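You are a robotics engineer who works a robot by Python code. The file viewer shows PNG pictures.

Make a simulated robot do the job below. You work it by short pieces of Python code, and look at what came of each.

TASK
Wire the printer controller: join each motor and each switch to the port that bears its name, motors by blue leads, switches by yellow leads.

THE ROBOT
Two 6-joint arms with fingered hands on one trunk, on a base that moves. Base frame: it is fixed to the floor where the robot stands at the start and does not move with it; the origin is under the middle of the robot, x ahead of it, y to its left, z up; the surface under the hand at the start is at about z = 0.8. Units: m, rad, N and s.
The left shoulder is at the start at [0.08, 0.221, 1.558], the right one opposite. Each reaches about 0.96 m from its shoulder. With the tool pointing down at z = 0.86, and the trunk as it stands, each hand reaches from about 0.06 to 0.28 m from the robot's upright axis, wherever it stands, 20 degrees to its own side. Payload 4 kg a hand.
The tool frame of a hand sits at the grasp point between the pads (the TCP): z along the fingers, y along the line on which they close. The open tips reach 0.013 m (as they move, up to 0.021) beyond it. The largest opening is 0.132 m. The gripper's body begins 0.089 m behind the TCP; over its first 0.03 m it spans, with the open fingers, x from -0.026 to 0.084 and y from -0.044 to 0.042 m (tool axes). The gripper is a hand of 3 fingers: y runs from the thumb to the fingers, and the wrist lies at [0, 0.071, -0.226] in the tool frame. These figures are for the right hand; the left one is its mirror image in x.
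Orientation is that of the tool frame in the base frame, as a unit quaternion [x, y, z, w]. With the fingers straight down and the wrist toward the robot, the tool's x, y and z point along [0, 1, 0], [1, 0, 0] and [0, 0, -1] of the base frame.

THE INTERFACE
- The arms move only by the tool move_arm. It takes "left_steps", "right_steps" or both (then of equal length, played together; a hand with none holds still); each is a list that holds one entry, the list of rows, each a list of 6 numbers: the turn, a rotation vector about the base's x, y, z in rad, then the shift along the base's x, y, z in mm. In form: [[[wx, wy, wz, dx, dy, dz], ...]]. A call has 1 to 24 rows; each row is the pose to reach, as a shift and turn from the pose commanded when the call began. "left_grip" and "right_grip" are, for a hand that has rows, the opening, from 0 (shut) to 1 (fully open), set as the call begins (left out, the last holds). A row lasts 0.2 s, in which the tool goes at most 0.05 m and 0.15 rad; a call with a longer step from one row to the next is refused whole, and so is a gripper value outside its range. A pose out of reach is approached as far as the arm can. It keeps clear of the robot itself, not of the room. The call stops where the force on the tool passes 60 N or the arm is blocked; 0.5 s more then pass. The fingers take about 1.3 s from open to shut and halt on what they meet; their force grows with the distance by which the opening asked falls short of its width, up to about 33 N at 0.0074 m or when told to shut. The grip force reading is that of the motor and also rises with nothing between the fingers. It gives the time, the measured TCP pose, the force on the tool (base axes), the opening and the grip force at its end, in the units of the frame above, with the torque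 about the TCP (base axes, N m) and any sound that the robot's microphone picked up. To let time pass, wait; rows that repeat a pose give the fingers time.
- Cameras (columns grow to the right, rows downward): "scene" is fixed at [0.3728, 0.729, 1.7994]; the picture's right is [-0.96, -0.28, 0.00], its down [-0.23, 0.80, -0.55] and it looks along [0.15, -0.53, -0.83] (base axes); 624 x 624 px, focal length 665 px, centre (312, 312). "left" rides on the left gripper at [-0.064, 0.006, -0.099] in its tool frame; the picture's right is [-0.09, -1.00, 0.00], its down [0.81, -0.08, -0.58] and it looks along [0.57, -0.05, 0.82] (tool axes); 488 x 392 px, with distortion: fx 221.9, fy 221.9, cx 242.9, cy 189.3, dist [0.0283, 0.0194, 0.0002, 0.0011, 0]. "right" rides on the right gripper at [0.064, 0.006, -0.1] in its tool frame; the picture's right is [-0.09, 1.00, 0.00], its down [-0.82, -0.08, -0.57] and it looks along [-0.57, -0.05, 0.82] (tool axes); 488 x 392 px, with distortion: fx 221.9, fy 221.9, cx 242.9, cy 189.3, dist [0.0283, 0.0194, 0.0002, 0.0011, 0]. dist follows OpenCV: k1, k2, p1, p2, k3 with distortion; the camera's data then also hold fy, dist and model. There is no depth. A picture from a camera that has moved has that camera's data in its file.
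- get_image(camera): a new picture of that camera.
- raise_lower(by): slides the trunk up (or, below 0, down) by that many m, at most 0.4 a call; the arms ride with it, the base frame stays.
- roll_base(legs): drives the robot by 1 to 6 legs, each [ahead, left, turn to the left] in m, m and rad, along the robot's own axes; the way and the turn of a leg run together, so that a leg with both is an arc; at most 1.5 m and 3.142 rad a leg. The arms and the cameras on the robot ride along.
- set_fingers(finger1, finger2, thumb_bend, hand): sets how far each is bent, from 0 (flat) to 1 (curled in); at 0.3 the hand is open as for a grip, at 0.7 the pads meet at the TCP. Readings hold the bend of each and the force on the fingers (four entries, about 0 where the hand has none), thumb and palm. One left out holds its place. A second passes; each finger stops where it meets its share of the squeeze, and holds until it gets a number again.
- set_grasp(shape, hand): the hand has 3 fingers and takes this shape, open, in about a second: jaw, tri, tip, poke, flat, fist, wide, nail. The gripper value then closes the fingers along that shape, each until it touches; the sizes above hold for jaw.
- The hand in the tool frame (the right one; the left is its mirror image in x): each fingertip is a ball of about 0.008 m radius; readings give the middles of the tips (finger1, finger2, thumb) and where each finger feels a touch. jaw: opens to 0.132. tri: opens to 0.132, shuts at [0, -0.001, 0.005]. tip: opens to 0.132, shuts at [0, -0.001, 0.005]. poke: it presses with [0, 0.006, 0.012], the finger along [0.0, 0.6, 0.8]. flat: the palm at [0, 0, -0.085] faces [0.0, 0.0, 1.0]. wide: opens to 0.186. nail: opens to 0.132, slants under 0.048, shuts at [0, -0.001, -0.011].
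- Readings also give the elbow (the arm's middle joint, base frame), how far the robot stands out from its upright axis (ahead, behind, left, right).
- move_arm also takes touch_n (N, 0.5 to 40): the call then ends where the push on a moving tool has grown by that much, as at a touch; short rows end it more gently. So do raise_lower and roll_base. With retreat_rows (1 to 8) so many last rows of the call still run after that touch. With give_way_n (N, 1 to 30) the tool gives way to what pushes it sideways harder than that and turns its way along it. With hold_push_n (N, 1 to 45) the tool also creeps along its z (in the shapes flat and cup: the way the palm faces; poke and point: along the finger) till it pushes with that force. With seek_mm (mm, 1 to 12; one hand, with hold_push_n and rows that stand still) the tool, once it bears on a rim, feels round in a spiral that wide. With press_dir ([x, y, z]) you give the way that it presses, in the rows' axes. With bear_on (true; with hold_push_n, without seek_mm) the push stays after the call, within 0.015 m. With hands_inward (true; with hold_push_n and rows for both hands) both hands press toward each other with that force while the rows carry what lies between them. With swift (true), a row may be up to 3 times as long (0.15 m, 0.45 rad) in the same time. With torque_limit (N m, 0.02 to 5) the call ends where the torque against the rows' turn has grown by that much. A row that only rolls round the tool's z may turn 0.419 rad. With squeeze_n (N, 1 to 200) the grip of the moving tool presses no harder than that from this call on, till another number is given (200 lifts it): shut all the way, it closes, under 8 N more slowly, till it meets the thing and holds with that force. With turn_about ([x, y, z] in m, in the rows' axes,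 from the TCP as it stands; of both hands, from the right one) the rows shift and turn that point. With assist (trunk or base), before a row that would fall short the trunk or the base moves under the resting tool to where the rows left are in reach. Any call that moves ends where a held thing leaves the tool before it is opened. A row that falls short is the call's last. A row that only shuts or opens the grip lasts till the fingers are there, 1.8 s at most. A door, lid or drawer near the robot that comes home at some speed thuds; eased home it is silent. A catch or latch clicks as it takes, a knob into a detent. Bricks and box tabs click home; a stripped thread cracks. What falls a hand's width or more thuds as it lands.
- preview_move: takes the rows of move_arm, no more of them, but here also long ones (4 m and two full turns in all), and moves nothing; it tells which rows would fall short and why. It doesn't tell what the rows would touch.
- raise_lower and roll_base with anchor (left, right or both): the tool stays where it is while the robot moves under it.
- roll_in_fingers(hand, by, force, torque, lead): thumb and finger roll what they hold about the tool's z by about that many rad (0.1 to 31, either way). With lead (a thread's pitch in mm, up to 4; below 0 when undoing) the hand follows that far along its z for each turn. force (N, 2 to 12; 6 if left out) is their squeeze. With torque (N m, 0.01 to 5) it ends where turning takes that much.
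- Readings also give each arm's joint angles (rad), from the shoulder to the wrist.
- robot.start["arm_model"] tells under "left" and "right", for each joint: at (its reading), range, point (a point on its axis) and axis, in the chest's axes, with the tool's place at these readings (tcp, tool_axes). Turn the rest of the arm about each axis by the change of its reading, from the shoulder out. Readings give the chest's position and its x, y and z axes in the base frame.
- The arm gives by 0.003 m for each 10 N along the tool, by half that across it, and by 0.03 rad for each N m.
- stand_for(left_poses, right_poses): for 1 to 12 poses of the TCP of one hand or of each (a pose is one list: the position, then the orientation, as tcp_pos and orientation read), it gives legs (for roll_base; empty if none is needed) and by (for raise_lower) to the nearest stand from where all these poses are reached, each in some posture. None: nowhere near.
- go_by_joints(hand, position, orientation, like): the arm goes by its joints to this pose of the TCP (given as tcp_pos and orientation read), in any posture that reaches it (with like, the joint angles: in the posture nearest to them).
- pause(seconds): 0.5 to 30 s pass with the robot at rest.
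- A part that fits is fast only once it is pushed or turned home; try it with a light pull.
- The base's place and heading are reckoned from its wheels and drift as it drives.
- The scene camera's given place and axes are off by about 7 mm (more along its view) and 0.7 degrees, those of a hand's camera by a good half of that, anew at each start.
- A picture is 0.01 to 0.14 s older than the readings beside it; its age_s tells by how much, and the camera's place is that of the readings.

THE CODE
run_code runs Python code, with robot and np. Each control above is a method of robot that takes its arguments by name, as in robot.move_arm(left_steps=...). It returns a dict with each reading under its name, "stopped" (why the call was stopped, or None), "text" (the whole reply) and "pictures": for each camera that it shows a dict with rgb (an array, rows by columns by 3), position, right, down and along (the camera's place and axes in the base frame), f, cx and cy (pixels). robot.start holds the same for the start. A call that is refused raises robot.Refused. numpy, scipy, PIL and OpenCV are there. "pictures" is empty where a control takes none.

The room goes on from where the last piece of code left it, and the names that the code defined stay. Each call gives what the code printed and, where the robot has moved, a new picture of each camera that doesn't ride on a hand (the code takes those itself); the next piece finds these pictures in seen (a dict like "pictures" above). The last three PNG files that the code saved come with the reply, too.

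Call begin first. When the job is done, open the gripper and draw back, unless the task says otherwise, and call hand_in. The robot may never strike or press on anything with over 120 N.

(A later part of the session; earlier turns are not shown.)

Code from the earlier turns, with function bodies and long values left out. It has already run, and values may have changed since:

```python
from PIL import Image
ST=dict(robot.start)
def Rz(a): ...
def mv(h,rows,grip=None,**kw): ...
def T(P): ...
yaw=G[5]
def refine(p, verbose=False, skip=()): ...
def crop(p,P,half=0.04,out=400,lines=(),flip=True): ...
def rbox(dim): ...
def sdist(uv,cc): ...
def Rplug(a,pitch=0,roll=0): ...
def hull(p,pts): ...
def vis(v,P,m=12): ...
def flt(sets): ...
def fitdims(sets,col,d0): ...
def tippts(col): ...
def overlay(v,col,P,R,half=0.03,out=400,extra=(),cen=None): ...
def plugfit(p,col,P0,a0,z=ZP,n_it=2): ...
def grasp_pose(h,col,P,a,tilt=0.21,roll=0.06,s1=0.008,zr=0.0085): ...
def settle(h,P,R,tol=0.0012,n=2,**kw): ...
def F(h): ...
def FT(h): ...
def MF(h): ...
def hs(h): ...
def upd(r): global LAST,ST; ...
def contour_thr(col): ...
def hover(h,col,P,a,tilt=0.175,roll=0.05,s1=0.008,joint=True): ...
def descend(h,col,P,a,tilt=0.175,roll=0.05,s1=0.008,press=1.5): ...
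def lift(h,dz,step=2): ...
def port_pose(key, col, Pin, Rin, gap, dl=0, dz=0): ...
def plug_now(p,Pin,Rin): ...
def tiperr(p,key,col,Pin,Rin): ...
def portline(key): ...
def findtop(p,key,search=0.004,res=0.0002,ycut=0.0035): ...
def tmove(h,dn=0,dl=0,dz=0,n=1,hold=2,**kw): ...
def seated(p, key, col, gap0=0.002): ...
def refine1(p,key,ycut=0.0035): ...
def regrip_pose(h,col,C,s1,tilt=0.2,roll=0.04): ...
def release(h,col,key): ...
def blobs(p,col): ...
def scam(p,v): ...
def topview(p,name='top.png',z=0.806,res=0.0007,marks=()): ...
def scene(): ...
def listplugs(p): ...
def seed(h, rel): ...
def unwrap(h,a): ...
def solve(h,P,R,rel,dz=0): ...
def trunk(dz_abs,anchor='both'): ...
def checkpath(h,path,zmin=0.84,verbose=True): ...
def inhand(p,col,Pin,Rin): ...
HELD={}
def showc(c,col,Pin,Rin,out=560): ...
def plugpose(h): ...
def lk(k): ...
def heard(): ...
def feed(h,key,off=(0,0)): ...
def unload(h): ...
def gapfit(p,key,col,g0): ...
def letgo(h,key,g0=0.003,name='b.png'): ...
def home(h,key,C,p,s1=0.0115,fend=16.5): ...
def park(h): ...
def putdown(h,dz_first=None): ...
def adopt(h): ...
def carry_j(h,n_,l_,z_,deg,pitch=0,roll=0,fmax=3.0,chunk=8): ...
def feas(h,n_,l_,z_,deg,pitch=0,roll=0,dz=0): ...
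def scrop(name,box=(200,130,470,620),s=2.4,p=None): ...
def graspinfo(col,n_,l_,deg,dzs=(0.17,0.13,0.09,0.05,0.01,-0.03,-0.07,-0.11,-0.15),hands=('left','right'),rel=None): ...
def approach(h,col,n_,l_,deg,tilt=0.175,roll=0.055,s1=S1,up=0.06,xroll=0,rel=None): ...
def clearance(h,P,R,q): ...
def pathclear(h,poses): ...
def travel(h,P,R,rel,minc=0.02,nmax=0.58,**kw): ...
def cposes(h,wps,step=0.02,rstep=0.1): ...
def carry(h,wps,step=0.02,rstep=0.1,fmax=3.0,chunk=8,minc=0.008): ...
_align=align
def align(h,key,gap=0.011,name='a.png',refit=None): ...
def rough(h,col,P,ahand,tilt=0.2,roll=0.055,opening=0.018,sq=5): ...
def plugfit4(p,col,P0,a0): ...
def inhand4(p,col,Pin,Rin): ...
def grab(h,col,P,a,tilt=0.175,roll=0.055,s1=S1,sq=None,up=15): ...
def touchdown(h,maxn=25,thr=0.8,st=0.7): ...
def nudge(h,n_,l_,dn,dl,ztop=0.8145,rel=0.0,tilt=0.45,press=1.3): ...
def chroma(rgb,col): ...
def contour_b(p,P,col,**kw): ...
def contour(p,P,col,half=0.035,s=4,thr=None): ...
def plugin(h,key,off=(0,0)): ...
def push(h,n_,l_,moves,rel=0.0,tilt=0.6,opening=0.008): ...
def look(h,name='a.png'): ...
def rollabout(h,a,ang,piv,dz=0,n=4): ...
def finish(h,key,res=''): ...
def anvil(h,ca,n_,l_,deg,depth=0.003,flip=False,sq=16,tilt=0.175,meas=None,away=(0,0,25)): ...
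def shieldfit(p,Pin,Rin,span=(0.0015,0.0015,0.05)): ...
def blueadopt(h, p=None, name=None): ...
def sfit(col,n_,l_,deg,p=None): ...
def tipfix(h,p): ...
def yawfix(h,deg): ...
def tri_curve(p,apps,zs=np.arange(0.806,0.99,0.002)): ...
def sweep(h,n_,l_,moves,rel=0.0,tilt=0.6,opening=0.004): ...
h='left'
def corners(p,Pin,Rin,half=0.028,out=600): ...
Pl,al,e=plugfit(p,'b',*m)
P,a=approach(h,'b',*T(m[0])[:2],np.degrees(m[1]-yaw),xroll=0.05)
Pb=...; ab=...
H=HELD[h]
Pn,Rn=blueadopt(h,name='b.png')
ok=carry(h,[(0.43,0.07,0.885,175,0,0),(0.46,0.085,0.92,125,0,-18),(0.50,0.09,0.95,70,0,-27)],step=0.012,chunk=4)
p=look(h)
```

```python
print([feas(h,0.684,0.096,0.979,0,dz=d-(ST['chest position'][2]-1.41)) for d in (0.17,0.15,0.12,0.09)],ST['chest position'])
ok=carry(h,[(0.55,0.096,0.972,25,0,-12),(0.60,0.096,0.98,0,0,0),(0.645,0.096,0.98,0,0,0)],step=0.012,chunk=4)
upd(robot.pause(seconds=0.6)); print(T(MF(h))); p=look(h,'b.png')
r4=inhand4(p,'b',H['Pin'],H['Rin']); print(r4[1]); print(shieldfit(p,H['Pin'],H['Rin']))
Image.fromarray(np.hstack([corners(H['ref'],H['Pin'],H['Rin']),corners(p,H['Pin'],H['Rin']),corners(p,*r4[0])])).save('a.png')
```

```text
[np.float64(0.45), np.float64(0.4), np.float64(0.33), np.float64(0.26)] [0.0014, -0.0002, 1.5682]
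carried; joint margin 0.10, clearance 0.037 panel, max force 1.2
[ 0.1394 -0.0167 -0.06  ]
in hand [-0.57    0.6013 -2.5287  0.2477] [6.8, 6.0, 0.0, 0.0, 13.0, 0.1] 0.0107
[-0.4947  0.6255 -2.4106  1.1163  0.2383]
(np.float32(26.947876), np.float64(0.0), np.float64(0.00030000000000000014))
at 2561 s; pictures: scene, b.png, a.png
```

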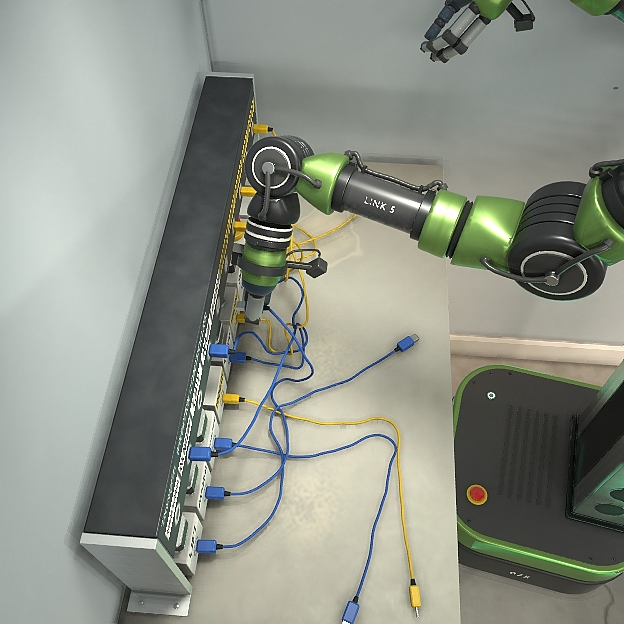

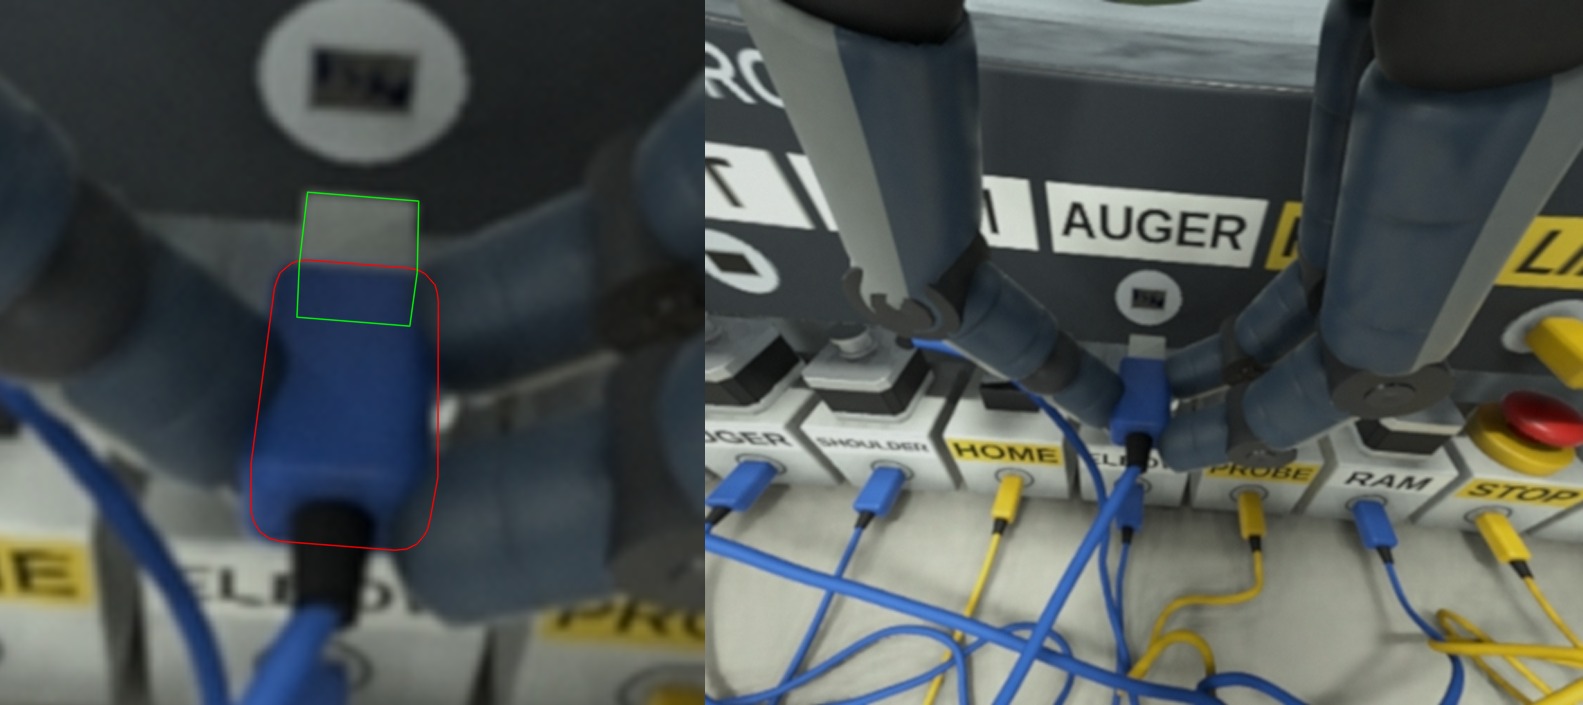

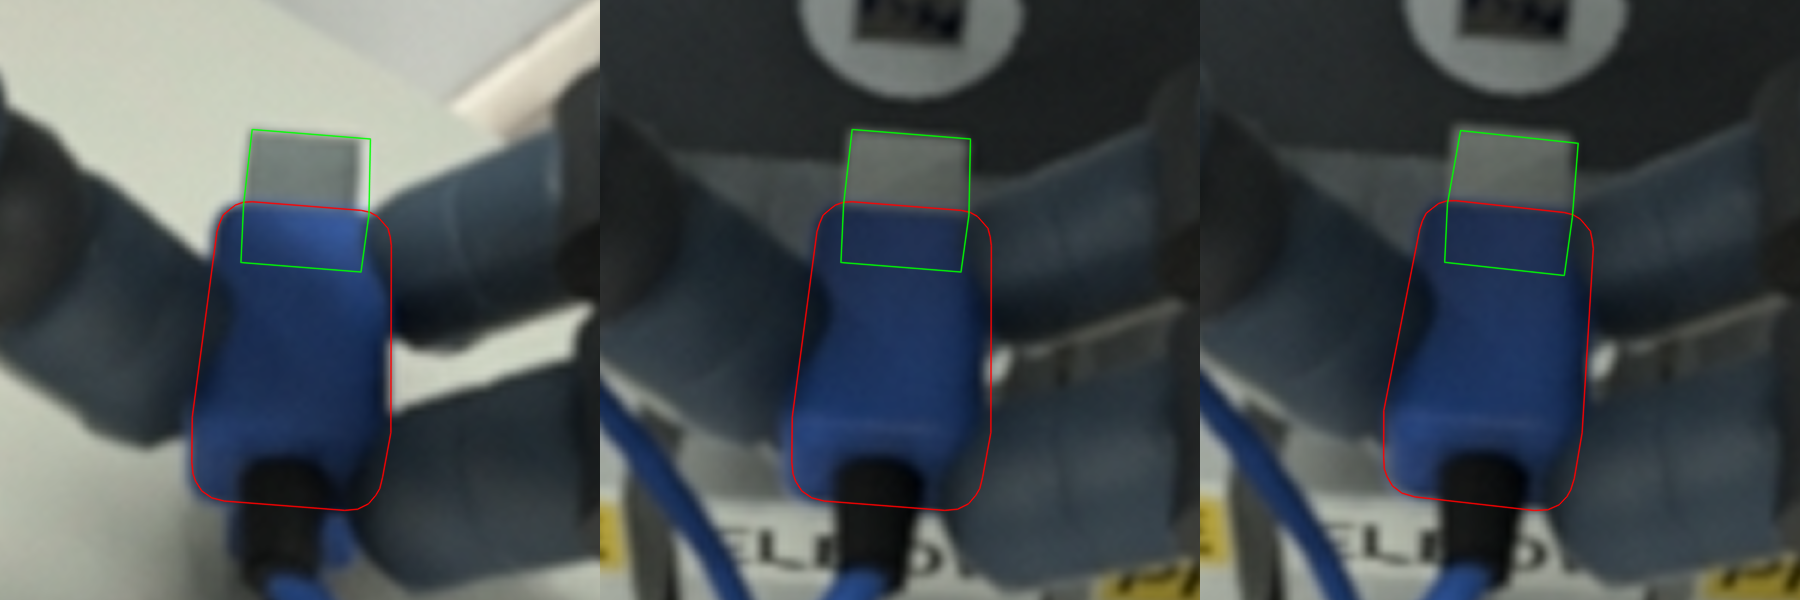

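```python
tipfix(h,p); yawfix(h,-1.6); H['ref']=p
key=('U',4); p=_align(h,key)
```

```text
shield 26.9 0.0 0.3
in-hand fit [-0.71 -0.14  0.36  0.46] at pick [-0.57 -0.25 -0.93  0.25]
tip [-9.6892 -0.7745  0.8815] [-0.114   0.0705 -0.2103] 0.94689906 [-0.0001 -0.0005 -0.0003]
at 2564 s; pictures: scene, a.png
```

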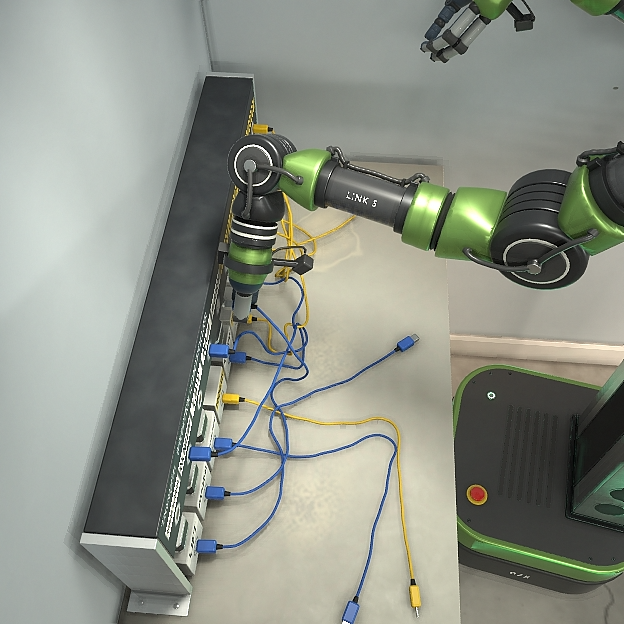

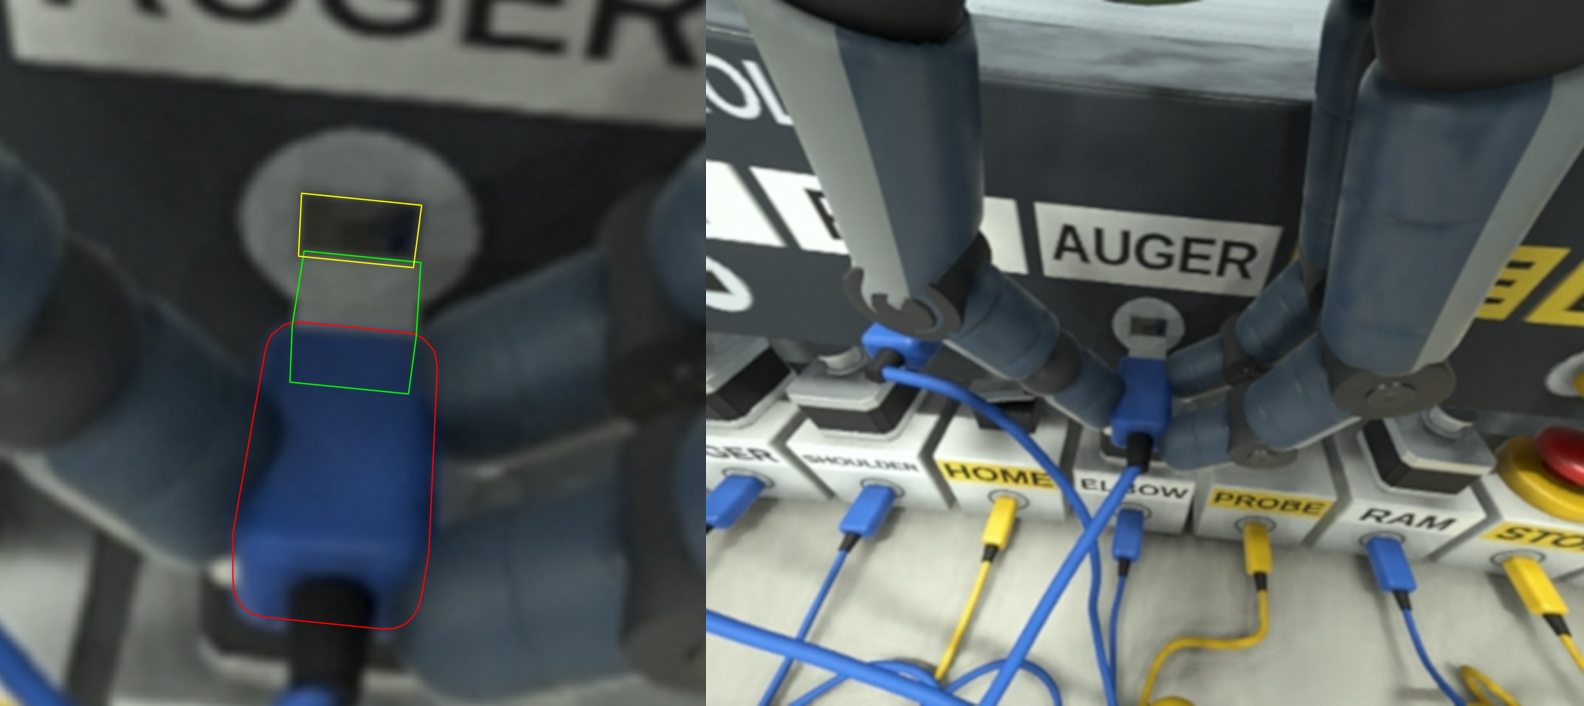

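```python
print(plugin(h,key))
```

```text
tip [-8.8 -1.1 -0.8] [-0.1  0.1 -0.1] 0.9508131
tip [-5.1 -0.3 -0.6] 0.8391996
deep -1:0.3 0:-0.2 1:0.5 2:0.6 3:1.6 4:2.5 5:4.0(-1.9,-0.4) 6:4.6(-1.9,-0.3) 7:3.4 8:4.0 9:5.3 10:6.8(-2.0,-0.3) 11:7.6(-1.5,0.5) 12:9.0 13:10.9(-1.9,0.4) 14:12.2(-1.8,0.6) 15:12.8(-2.0,0.8) 16:11.9(-1.5,0.9) tcp n 0.6804 [10.0, 14.0, 0.0, 0.0, 19.1, 0.0]
in hand now [-1.8 -0.8 -3.7  0.5]
gap,lat [2.1 0.1] 0.37 0.95994323
regrip corr [-0.1  1.   1. ]
[5.6, 5.7, 0.0, 0.0, 11.5, 0.0] [-0.3 -0.1  0.1]
>>> heard: snap
snap 1.1 2.5 5.1 7.1 9.2 10.5* 10.6 12.8 14.1 16.3 17.9 tcp n 0.6741 [13.5, 9.8, 0.0, 0.1, 19.4, 0.0]
gap,lat [-0.3  0.1] 0.24 0.9560682
True
at 2606 s; pictures: scene, b.png
```

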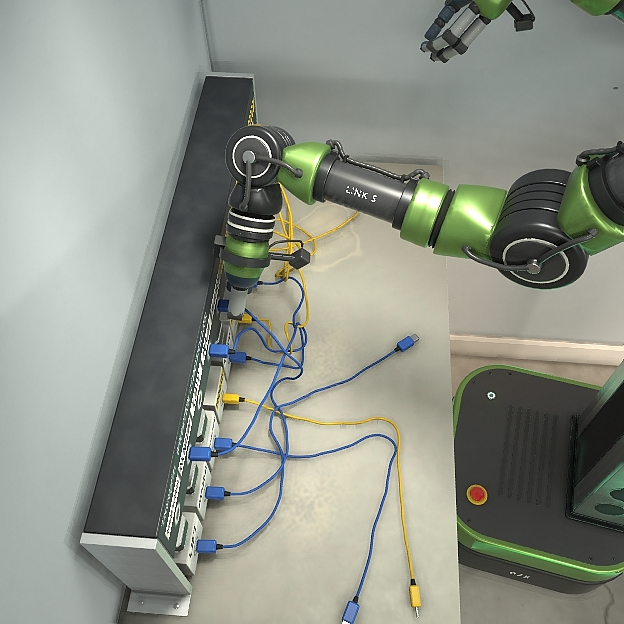

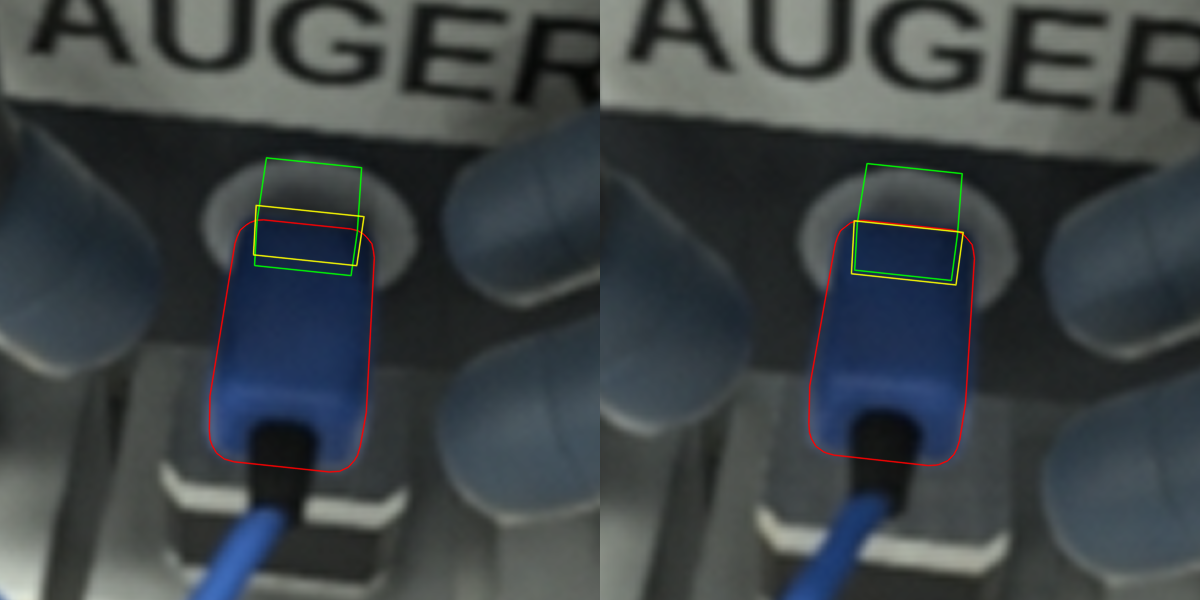

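```python
tmove(h,-5,0,18,n=3,hold=0); tmove(h,-25,0,15,n=3,hold=0); tmove(h,-75,0,12,n=4,hold=0)
sc=scene(); ms=sfit('b',0.474,0.474,70); mh=sfit('y',0.386,0.447,92)
P,a=approach(h,'b',0.401,0.038,220,rel=220)
sc=scene(); topview(sc)
```

```text
scene fit [0.4738 0.4745] 70.9 0.14
scene fit [0.3856 0.4463] 98.1 0.09
plug [0.4008 0.0374 0.8082] 219.8 0.23
plug [0.4016 0.0377 0.8082] 219.8454599567834 0.25984997634651563
at 2620 s; pictures: scene, a.png, top.png
```

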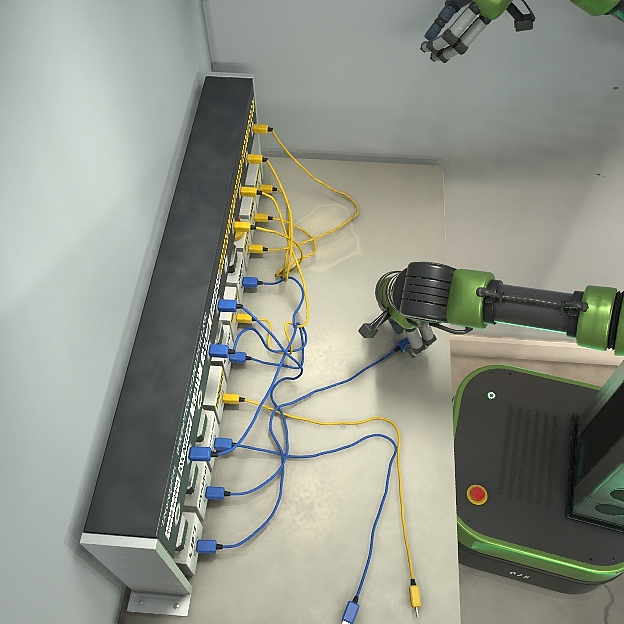

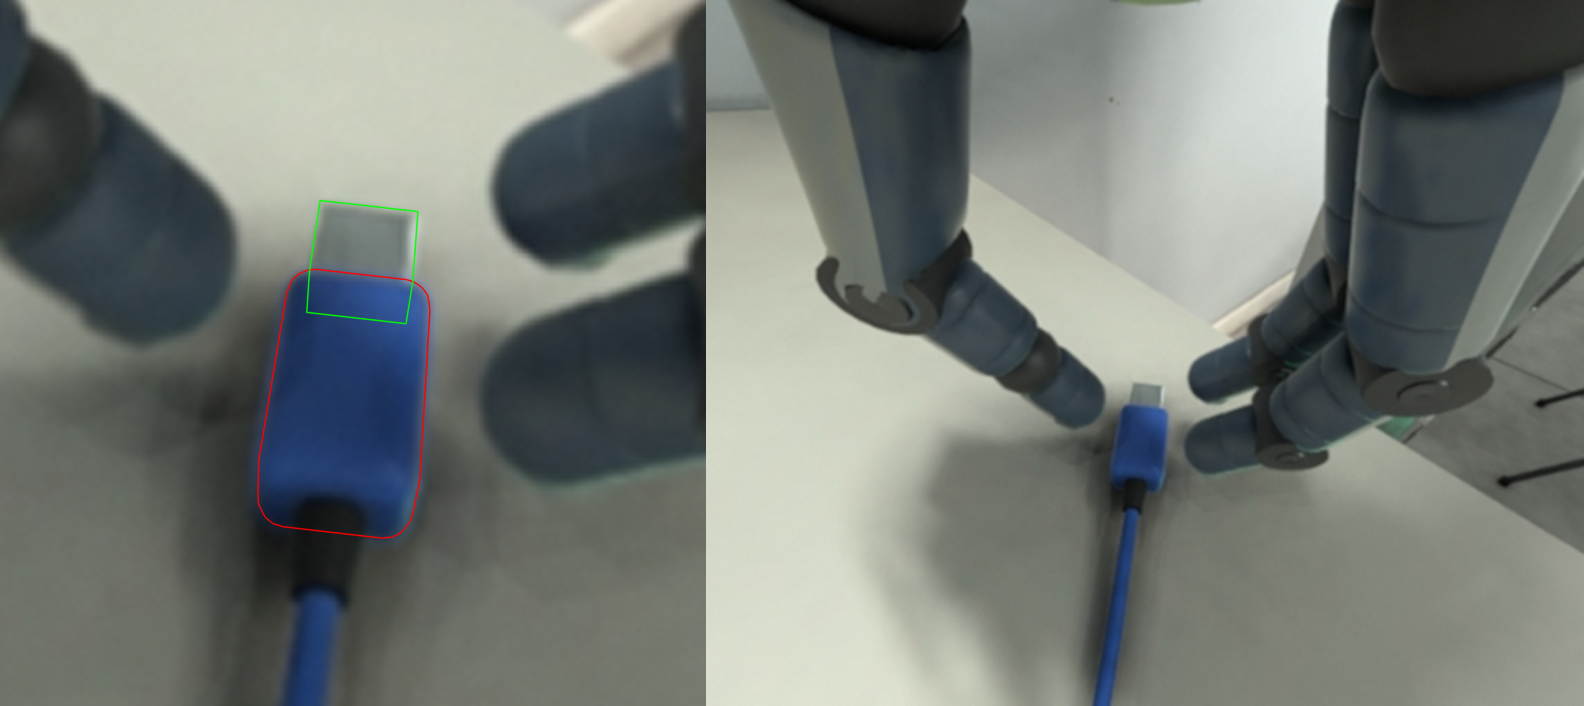

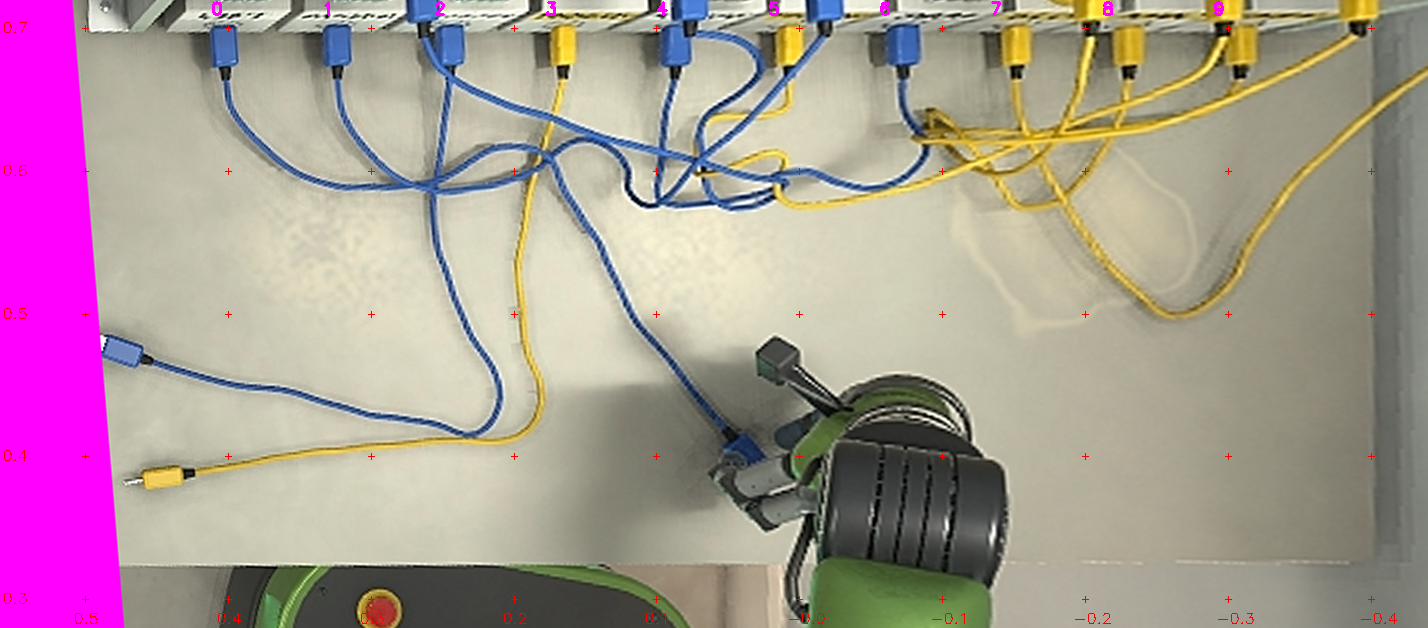

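```python
graspinfo('b',0.474,0.4745,71,hands=('left',),dzs=(0.17,0.15,0.12,0.08))
graspinfo('y',0.3856,0.4463,98,hands=('left',),dzs=(0.17,0.15,0.12,0.08))
ok=grab(h,'b',P,a,up=22); print(ok)
if ok:
    adopt(h); H=HELD[h]; H['rel']=np.radians(220)
    ok=carry(h,[(0.375,0.13,0.838,190,0,0),(0.375,0.22,0.838,160,0,0),(0.395,0.30,0.838,135,0,-5)],step=0.012,chunk=5)
    p=look(h); sc=scene(); topview(sc)
```

```text
b 0.474 0.4745 71 l: [0.17] 0.35/0.40 q7 -0.6; [0.15] 0.48/0.34 q7 -0.6; [0.12] 0.37/0.25 q7 -0.7; [0.08] 0.25/0.15 q7 -0.8;
y 0.3856 0.4463 98 l: [0.17] 0.31/0.17 q7 -0.3; [0.15] 0.24/0.11 q7 -0.3; [0.12] 0.14/0.02 q7 -0.4; [0.08] 0.02/-- q7 -0.4;
down: z-err -0.2 [0.0, 0.1, 0.1, 0.1, 3.0, 0.1] [None, None, [-0.0043, -0.0216, 0.0152]]
Pin [2.7962 1.0911 8.9883] off [ 0.9252 -2.1667 -0.2351] dyaw -1.6 pitch 0.3 0.18
Pin [ 1.1618 -1.4289  8.1692] pitch 0.0 [0.1, 0.1, 0.0, 0.0, 1.4, 0.1]
0.0157 [2.7, 3.1, 0.0, 0.0, 5.6, 0.0] [[-0.0119, 0.0085, 0.0038], [0.011, 0.0078, 0.0046], [0.0002, -0.0087, 0.0038]]
moved in hand [ 0.228  -1.4206  0.304  -2.4086  0.1865]
True
carried; joint margin 0.12, clearance 0.063 table, max force 0.8
in hand [-0.4248  0.419   1.5296  0.286 ] [2.7, 2.1, 0.0, 0.0, 5.0, 0.0] 0.014
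at 2640 s; pictures: scene, b.png, a.png, top.png
```

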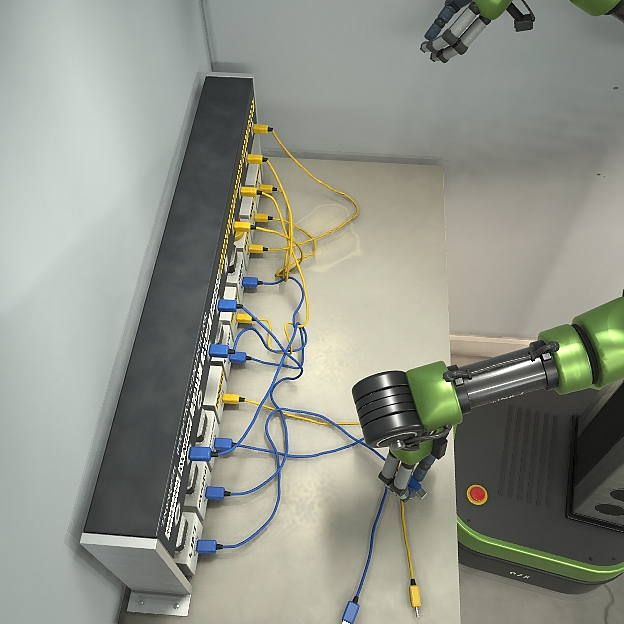

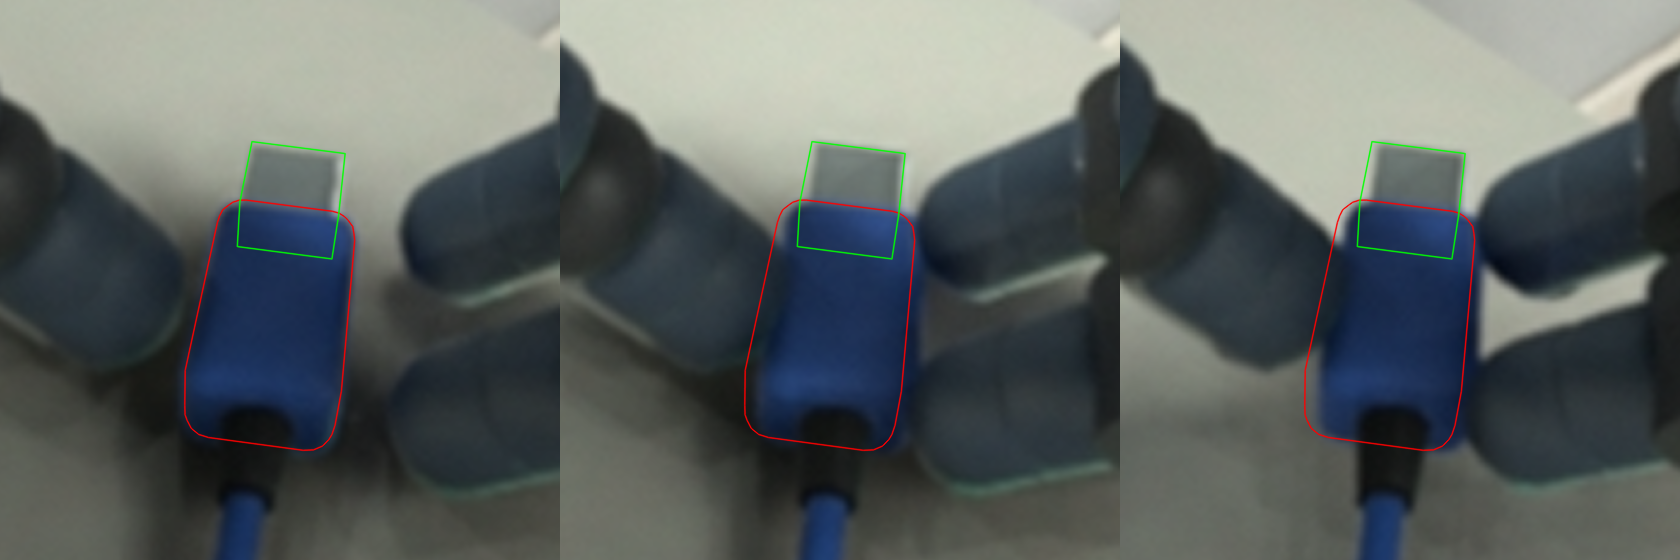

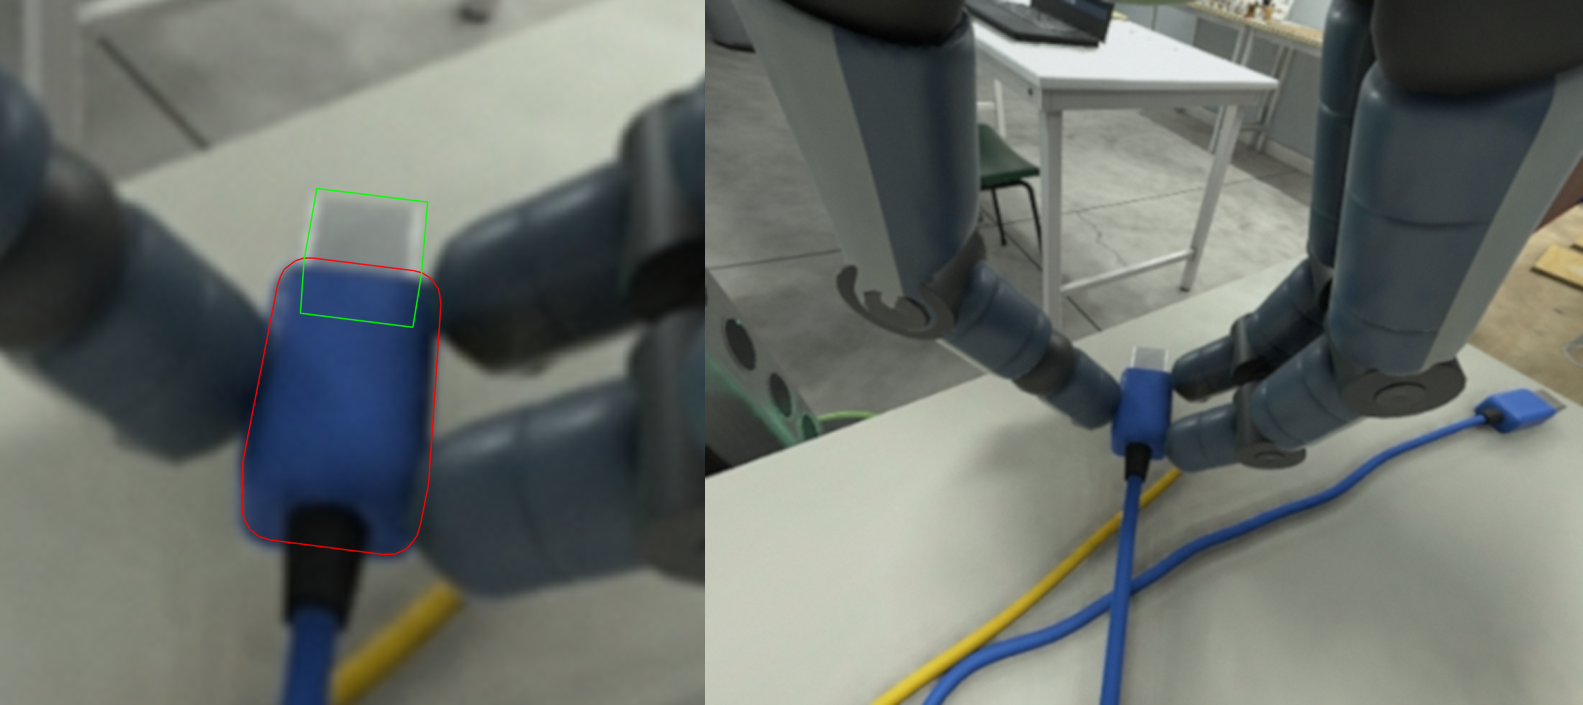

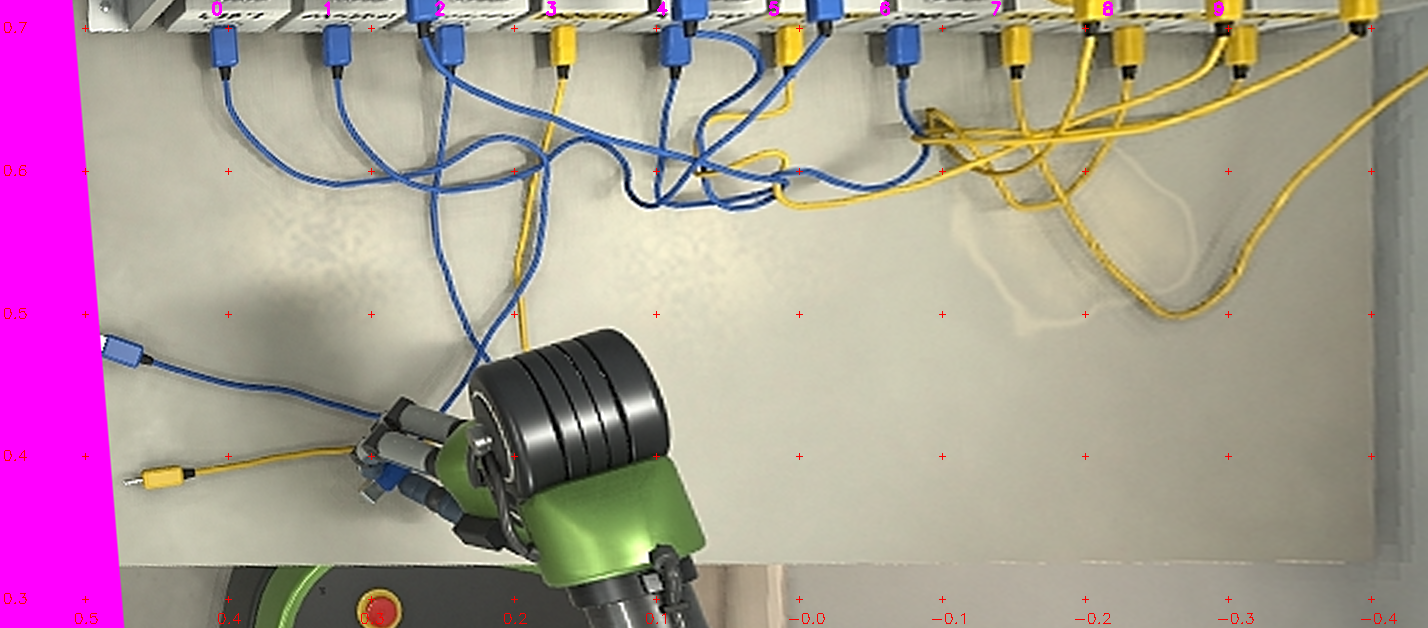

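```python
ok=carry(h,[(0.43,0.36,0.838,105,0,-8),(0.452,0.408,0.831,78,0,0)],step=0.008,chunk=4,fmax=2.2)
upd(robot.pause(seconds=0.6)); print(T(MF(h)))
p=look(h); Pb,ab,e=plugfit(p,'b',*ms); print(T(Pb),np.degrees(ab-yaw),e)
Image.fromarray(overlay(p,'b',Pb,Rplug(ab),out=500,half=0.04)).save('c.png'); sc=scene(); topview(sc)
```

```text
carried; joint margin 0.11, clearance 0.062 table, max force 0.9
[ 0.1945 -0.0477 -0.18  ]
in hand [-0.366  -0.0875  0.5111  0.1594] [2.8, 2.4, 0.1, 0.0, 5.2, 0.0] 0.0165
[0.4751 0.4751 0.8082] 70.61673913039087 0.09626403594859312
at 2646 s; pictures: scene, a.png, c.png, top.png
```

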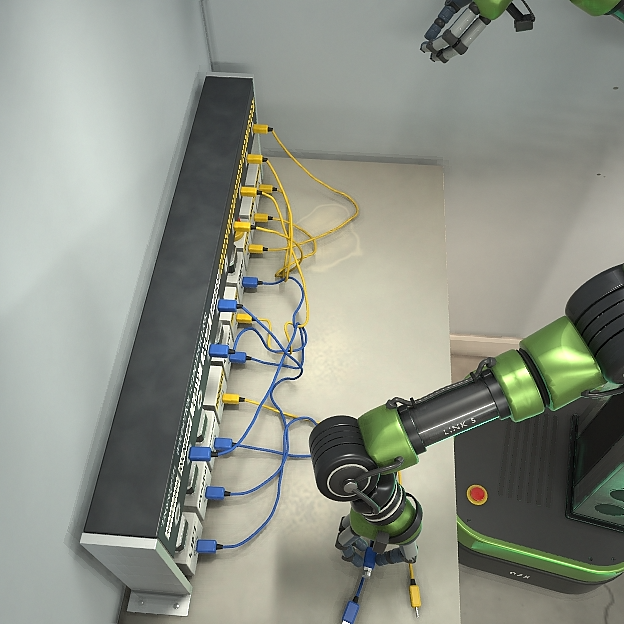

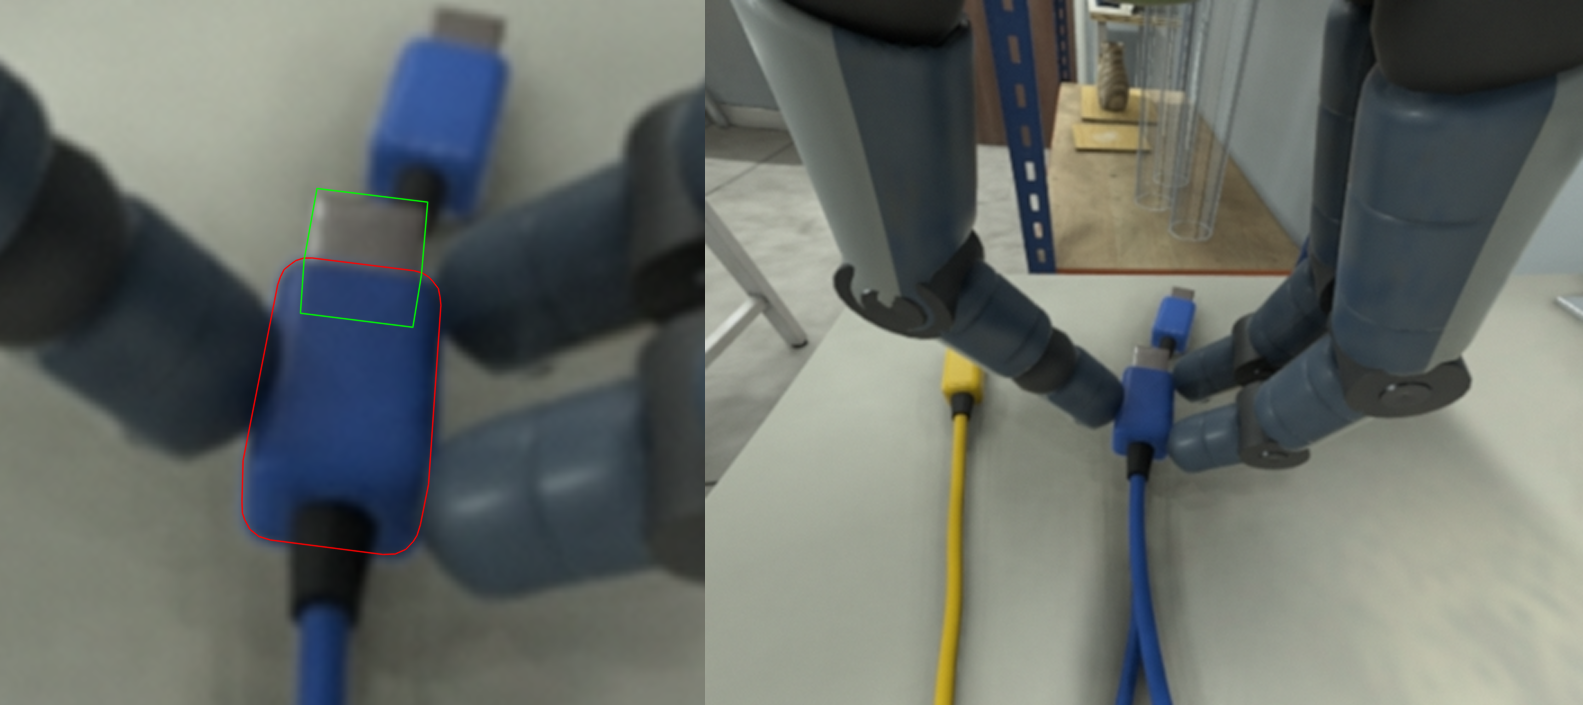

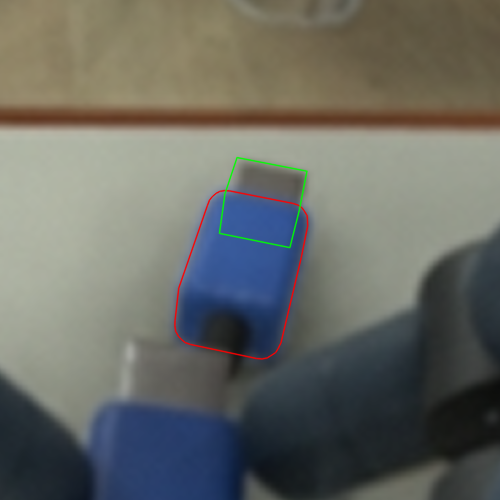

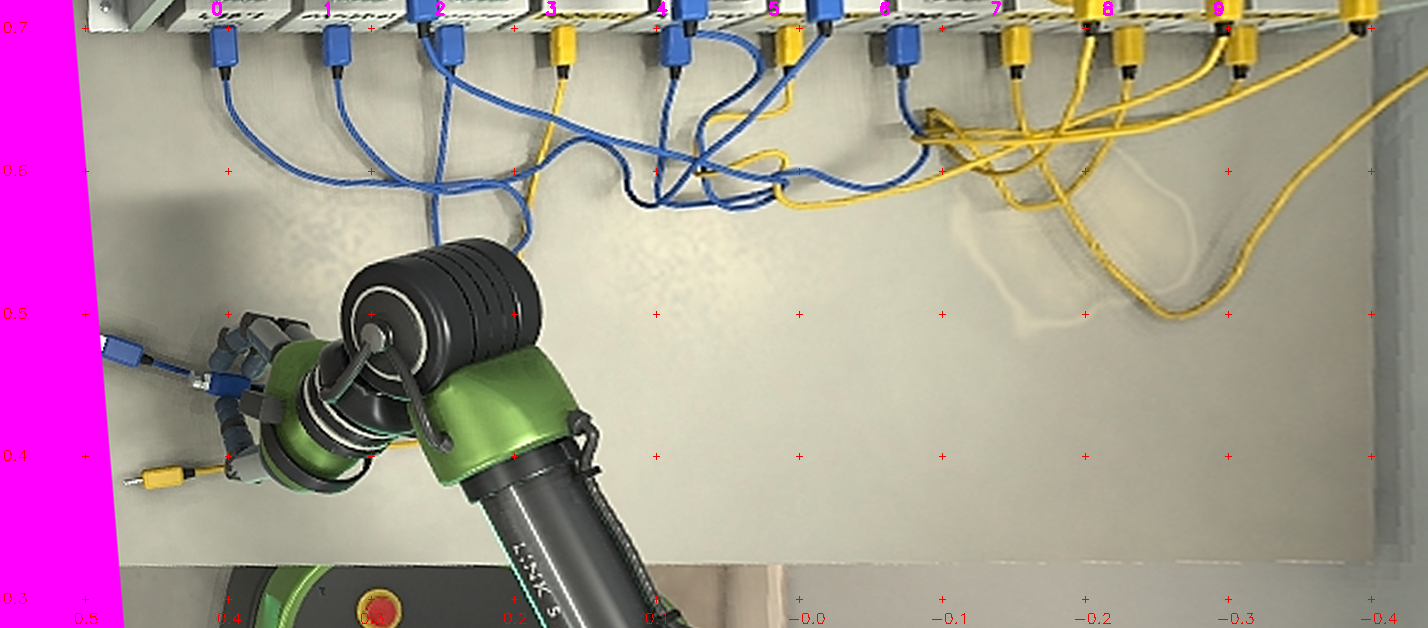

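```python
ok=carry(h,[(0.475,0.475,0.831,71,0,0)],step=0.006,chunk=4,fmax=2.2)
upd(robot.pause(seconds=0.6)); print(T(MF(h))); p=look(h); x=inhand(p,'b',H['Pin'],H['Rin'])[1]
if ok and np.linalg.norm(MF(h))<1.5:
    ok=anvil(h,'b',0,0,0,meas=(Pb,ab),away=(5,-30,25)); print(ok)
    H=HELD[h]; Pn,Rn=blueadopt(h,name='b.png'); print(Pn*1000,H['Pin']*1000,np.degrees(H['rel']))
```

```text
carried; joint margin 0.28, clearance 0.062 table, max force 1.8
[-0.1557 -0.1736 -0.36  ]
in hand [-0.9593  0.1228  1.2111  0.2354] [2.3, 2.8, 0.0, 0.0, 4.9, 0.0] 0.0144
-0.5:0.4 -0.5:-0.1 -1.0:2.0 0.1:2.6 -0.4:3.4 -1.1:3.8 -2.4:3.7 -5.0:0.5 [0.8, 0.5, 0.0, 0.0, 1.5, 0.0] [[-0.0116, 0.0083, 0.0031], [0.0106, 0.0074, 0.0048], [0.0001, -0.0084, 0.0042]]
Pin [2.1978 0.173  3.8128] was [ 1.4033 -0.0103  8.2903] fz 0.4
0.0118 [7.3, 6.3, 0.0, 0.0, 13.6, 0.0] [[-0.0116, 0.0087, 0.0038], [0.0112, 0.0074, 0.0037], [-0.0004, -0.009, 0.0034]]
fit4 [ -3.8148   3.4305 -20.499  -24.6644   1.7263]
fit [ -1.2682   3.786  -22.384    1.8025]
True
body fit [ 0.  -0.  -0.   1.8] tip shift 1.25 1.5 yaw 4.2 score 12.8
[ 2.2548 -3.2032  3.6846] [ 1.044  -3.6324  3.4522] 71.0
at 2668 s; pictures: scene, a.png, c.png, b.png
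```

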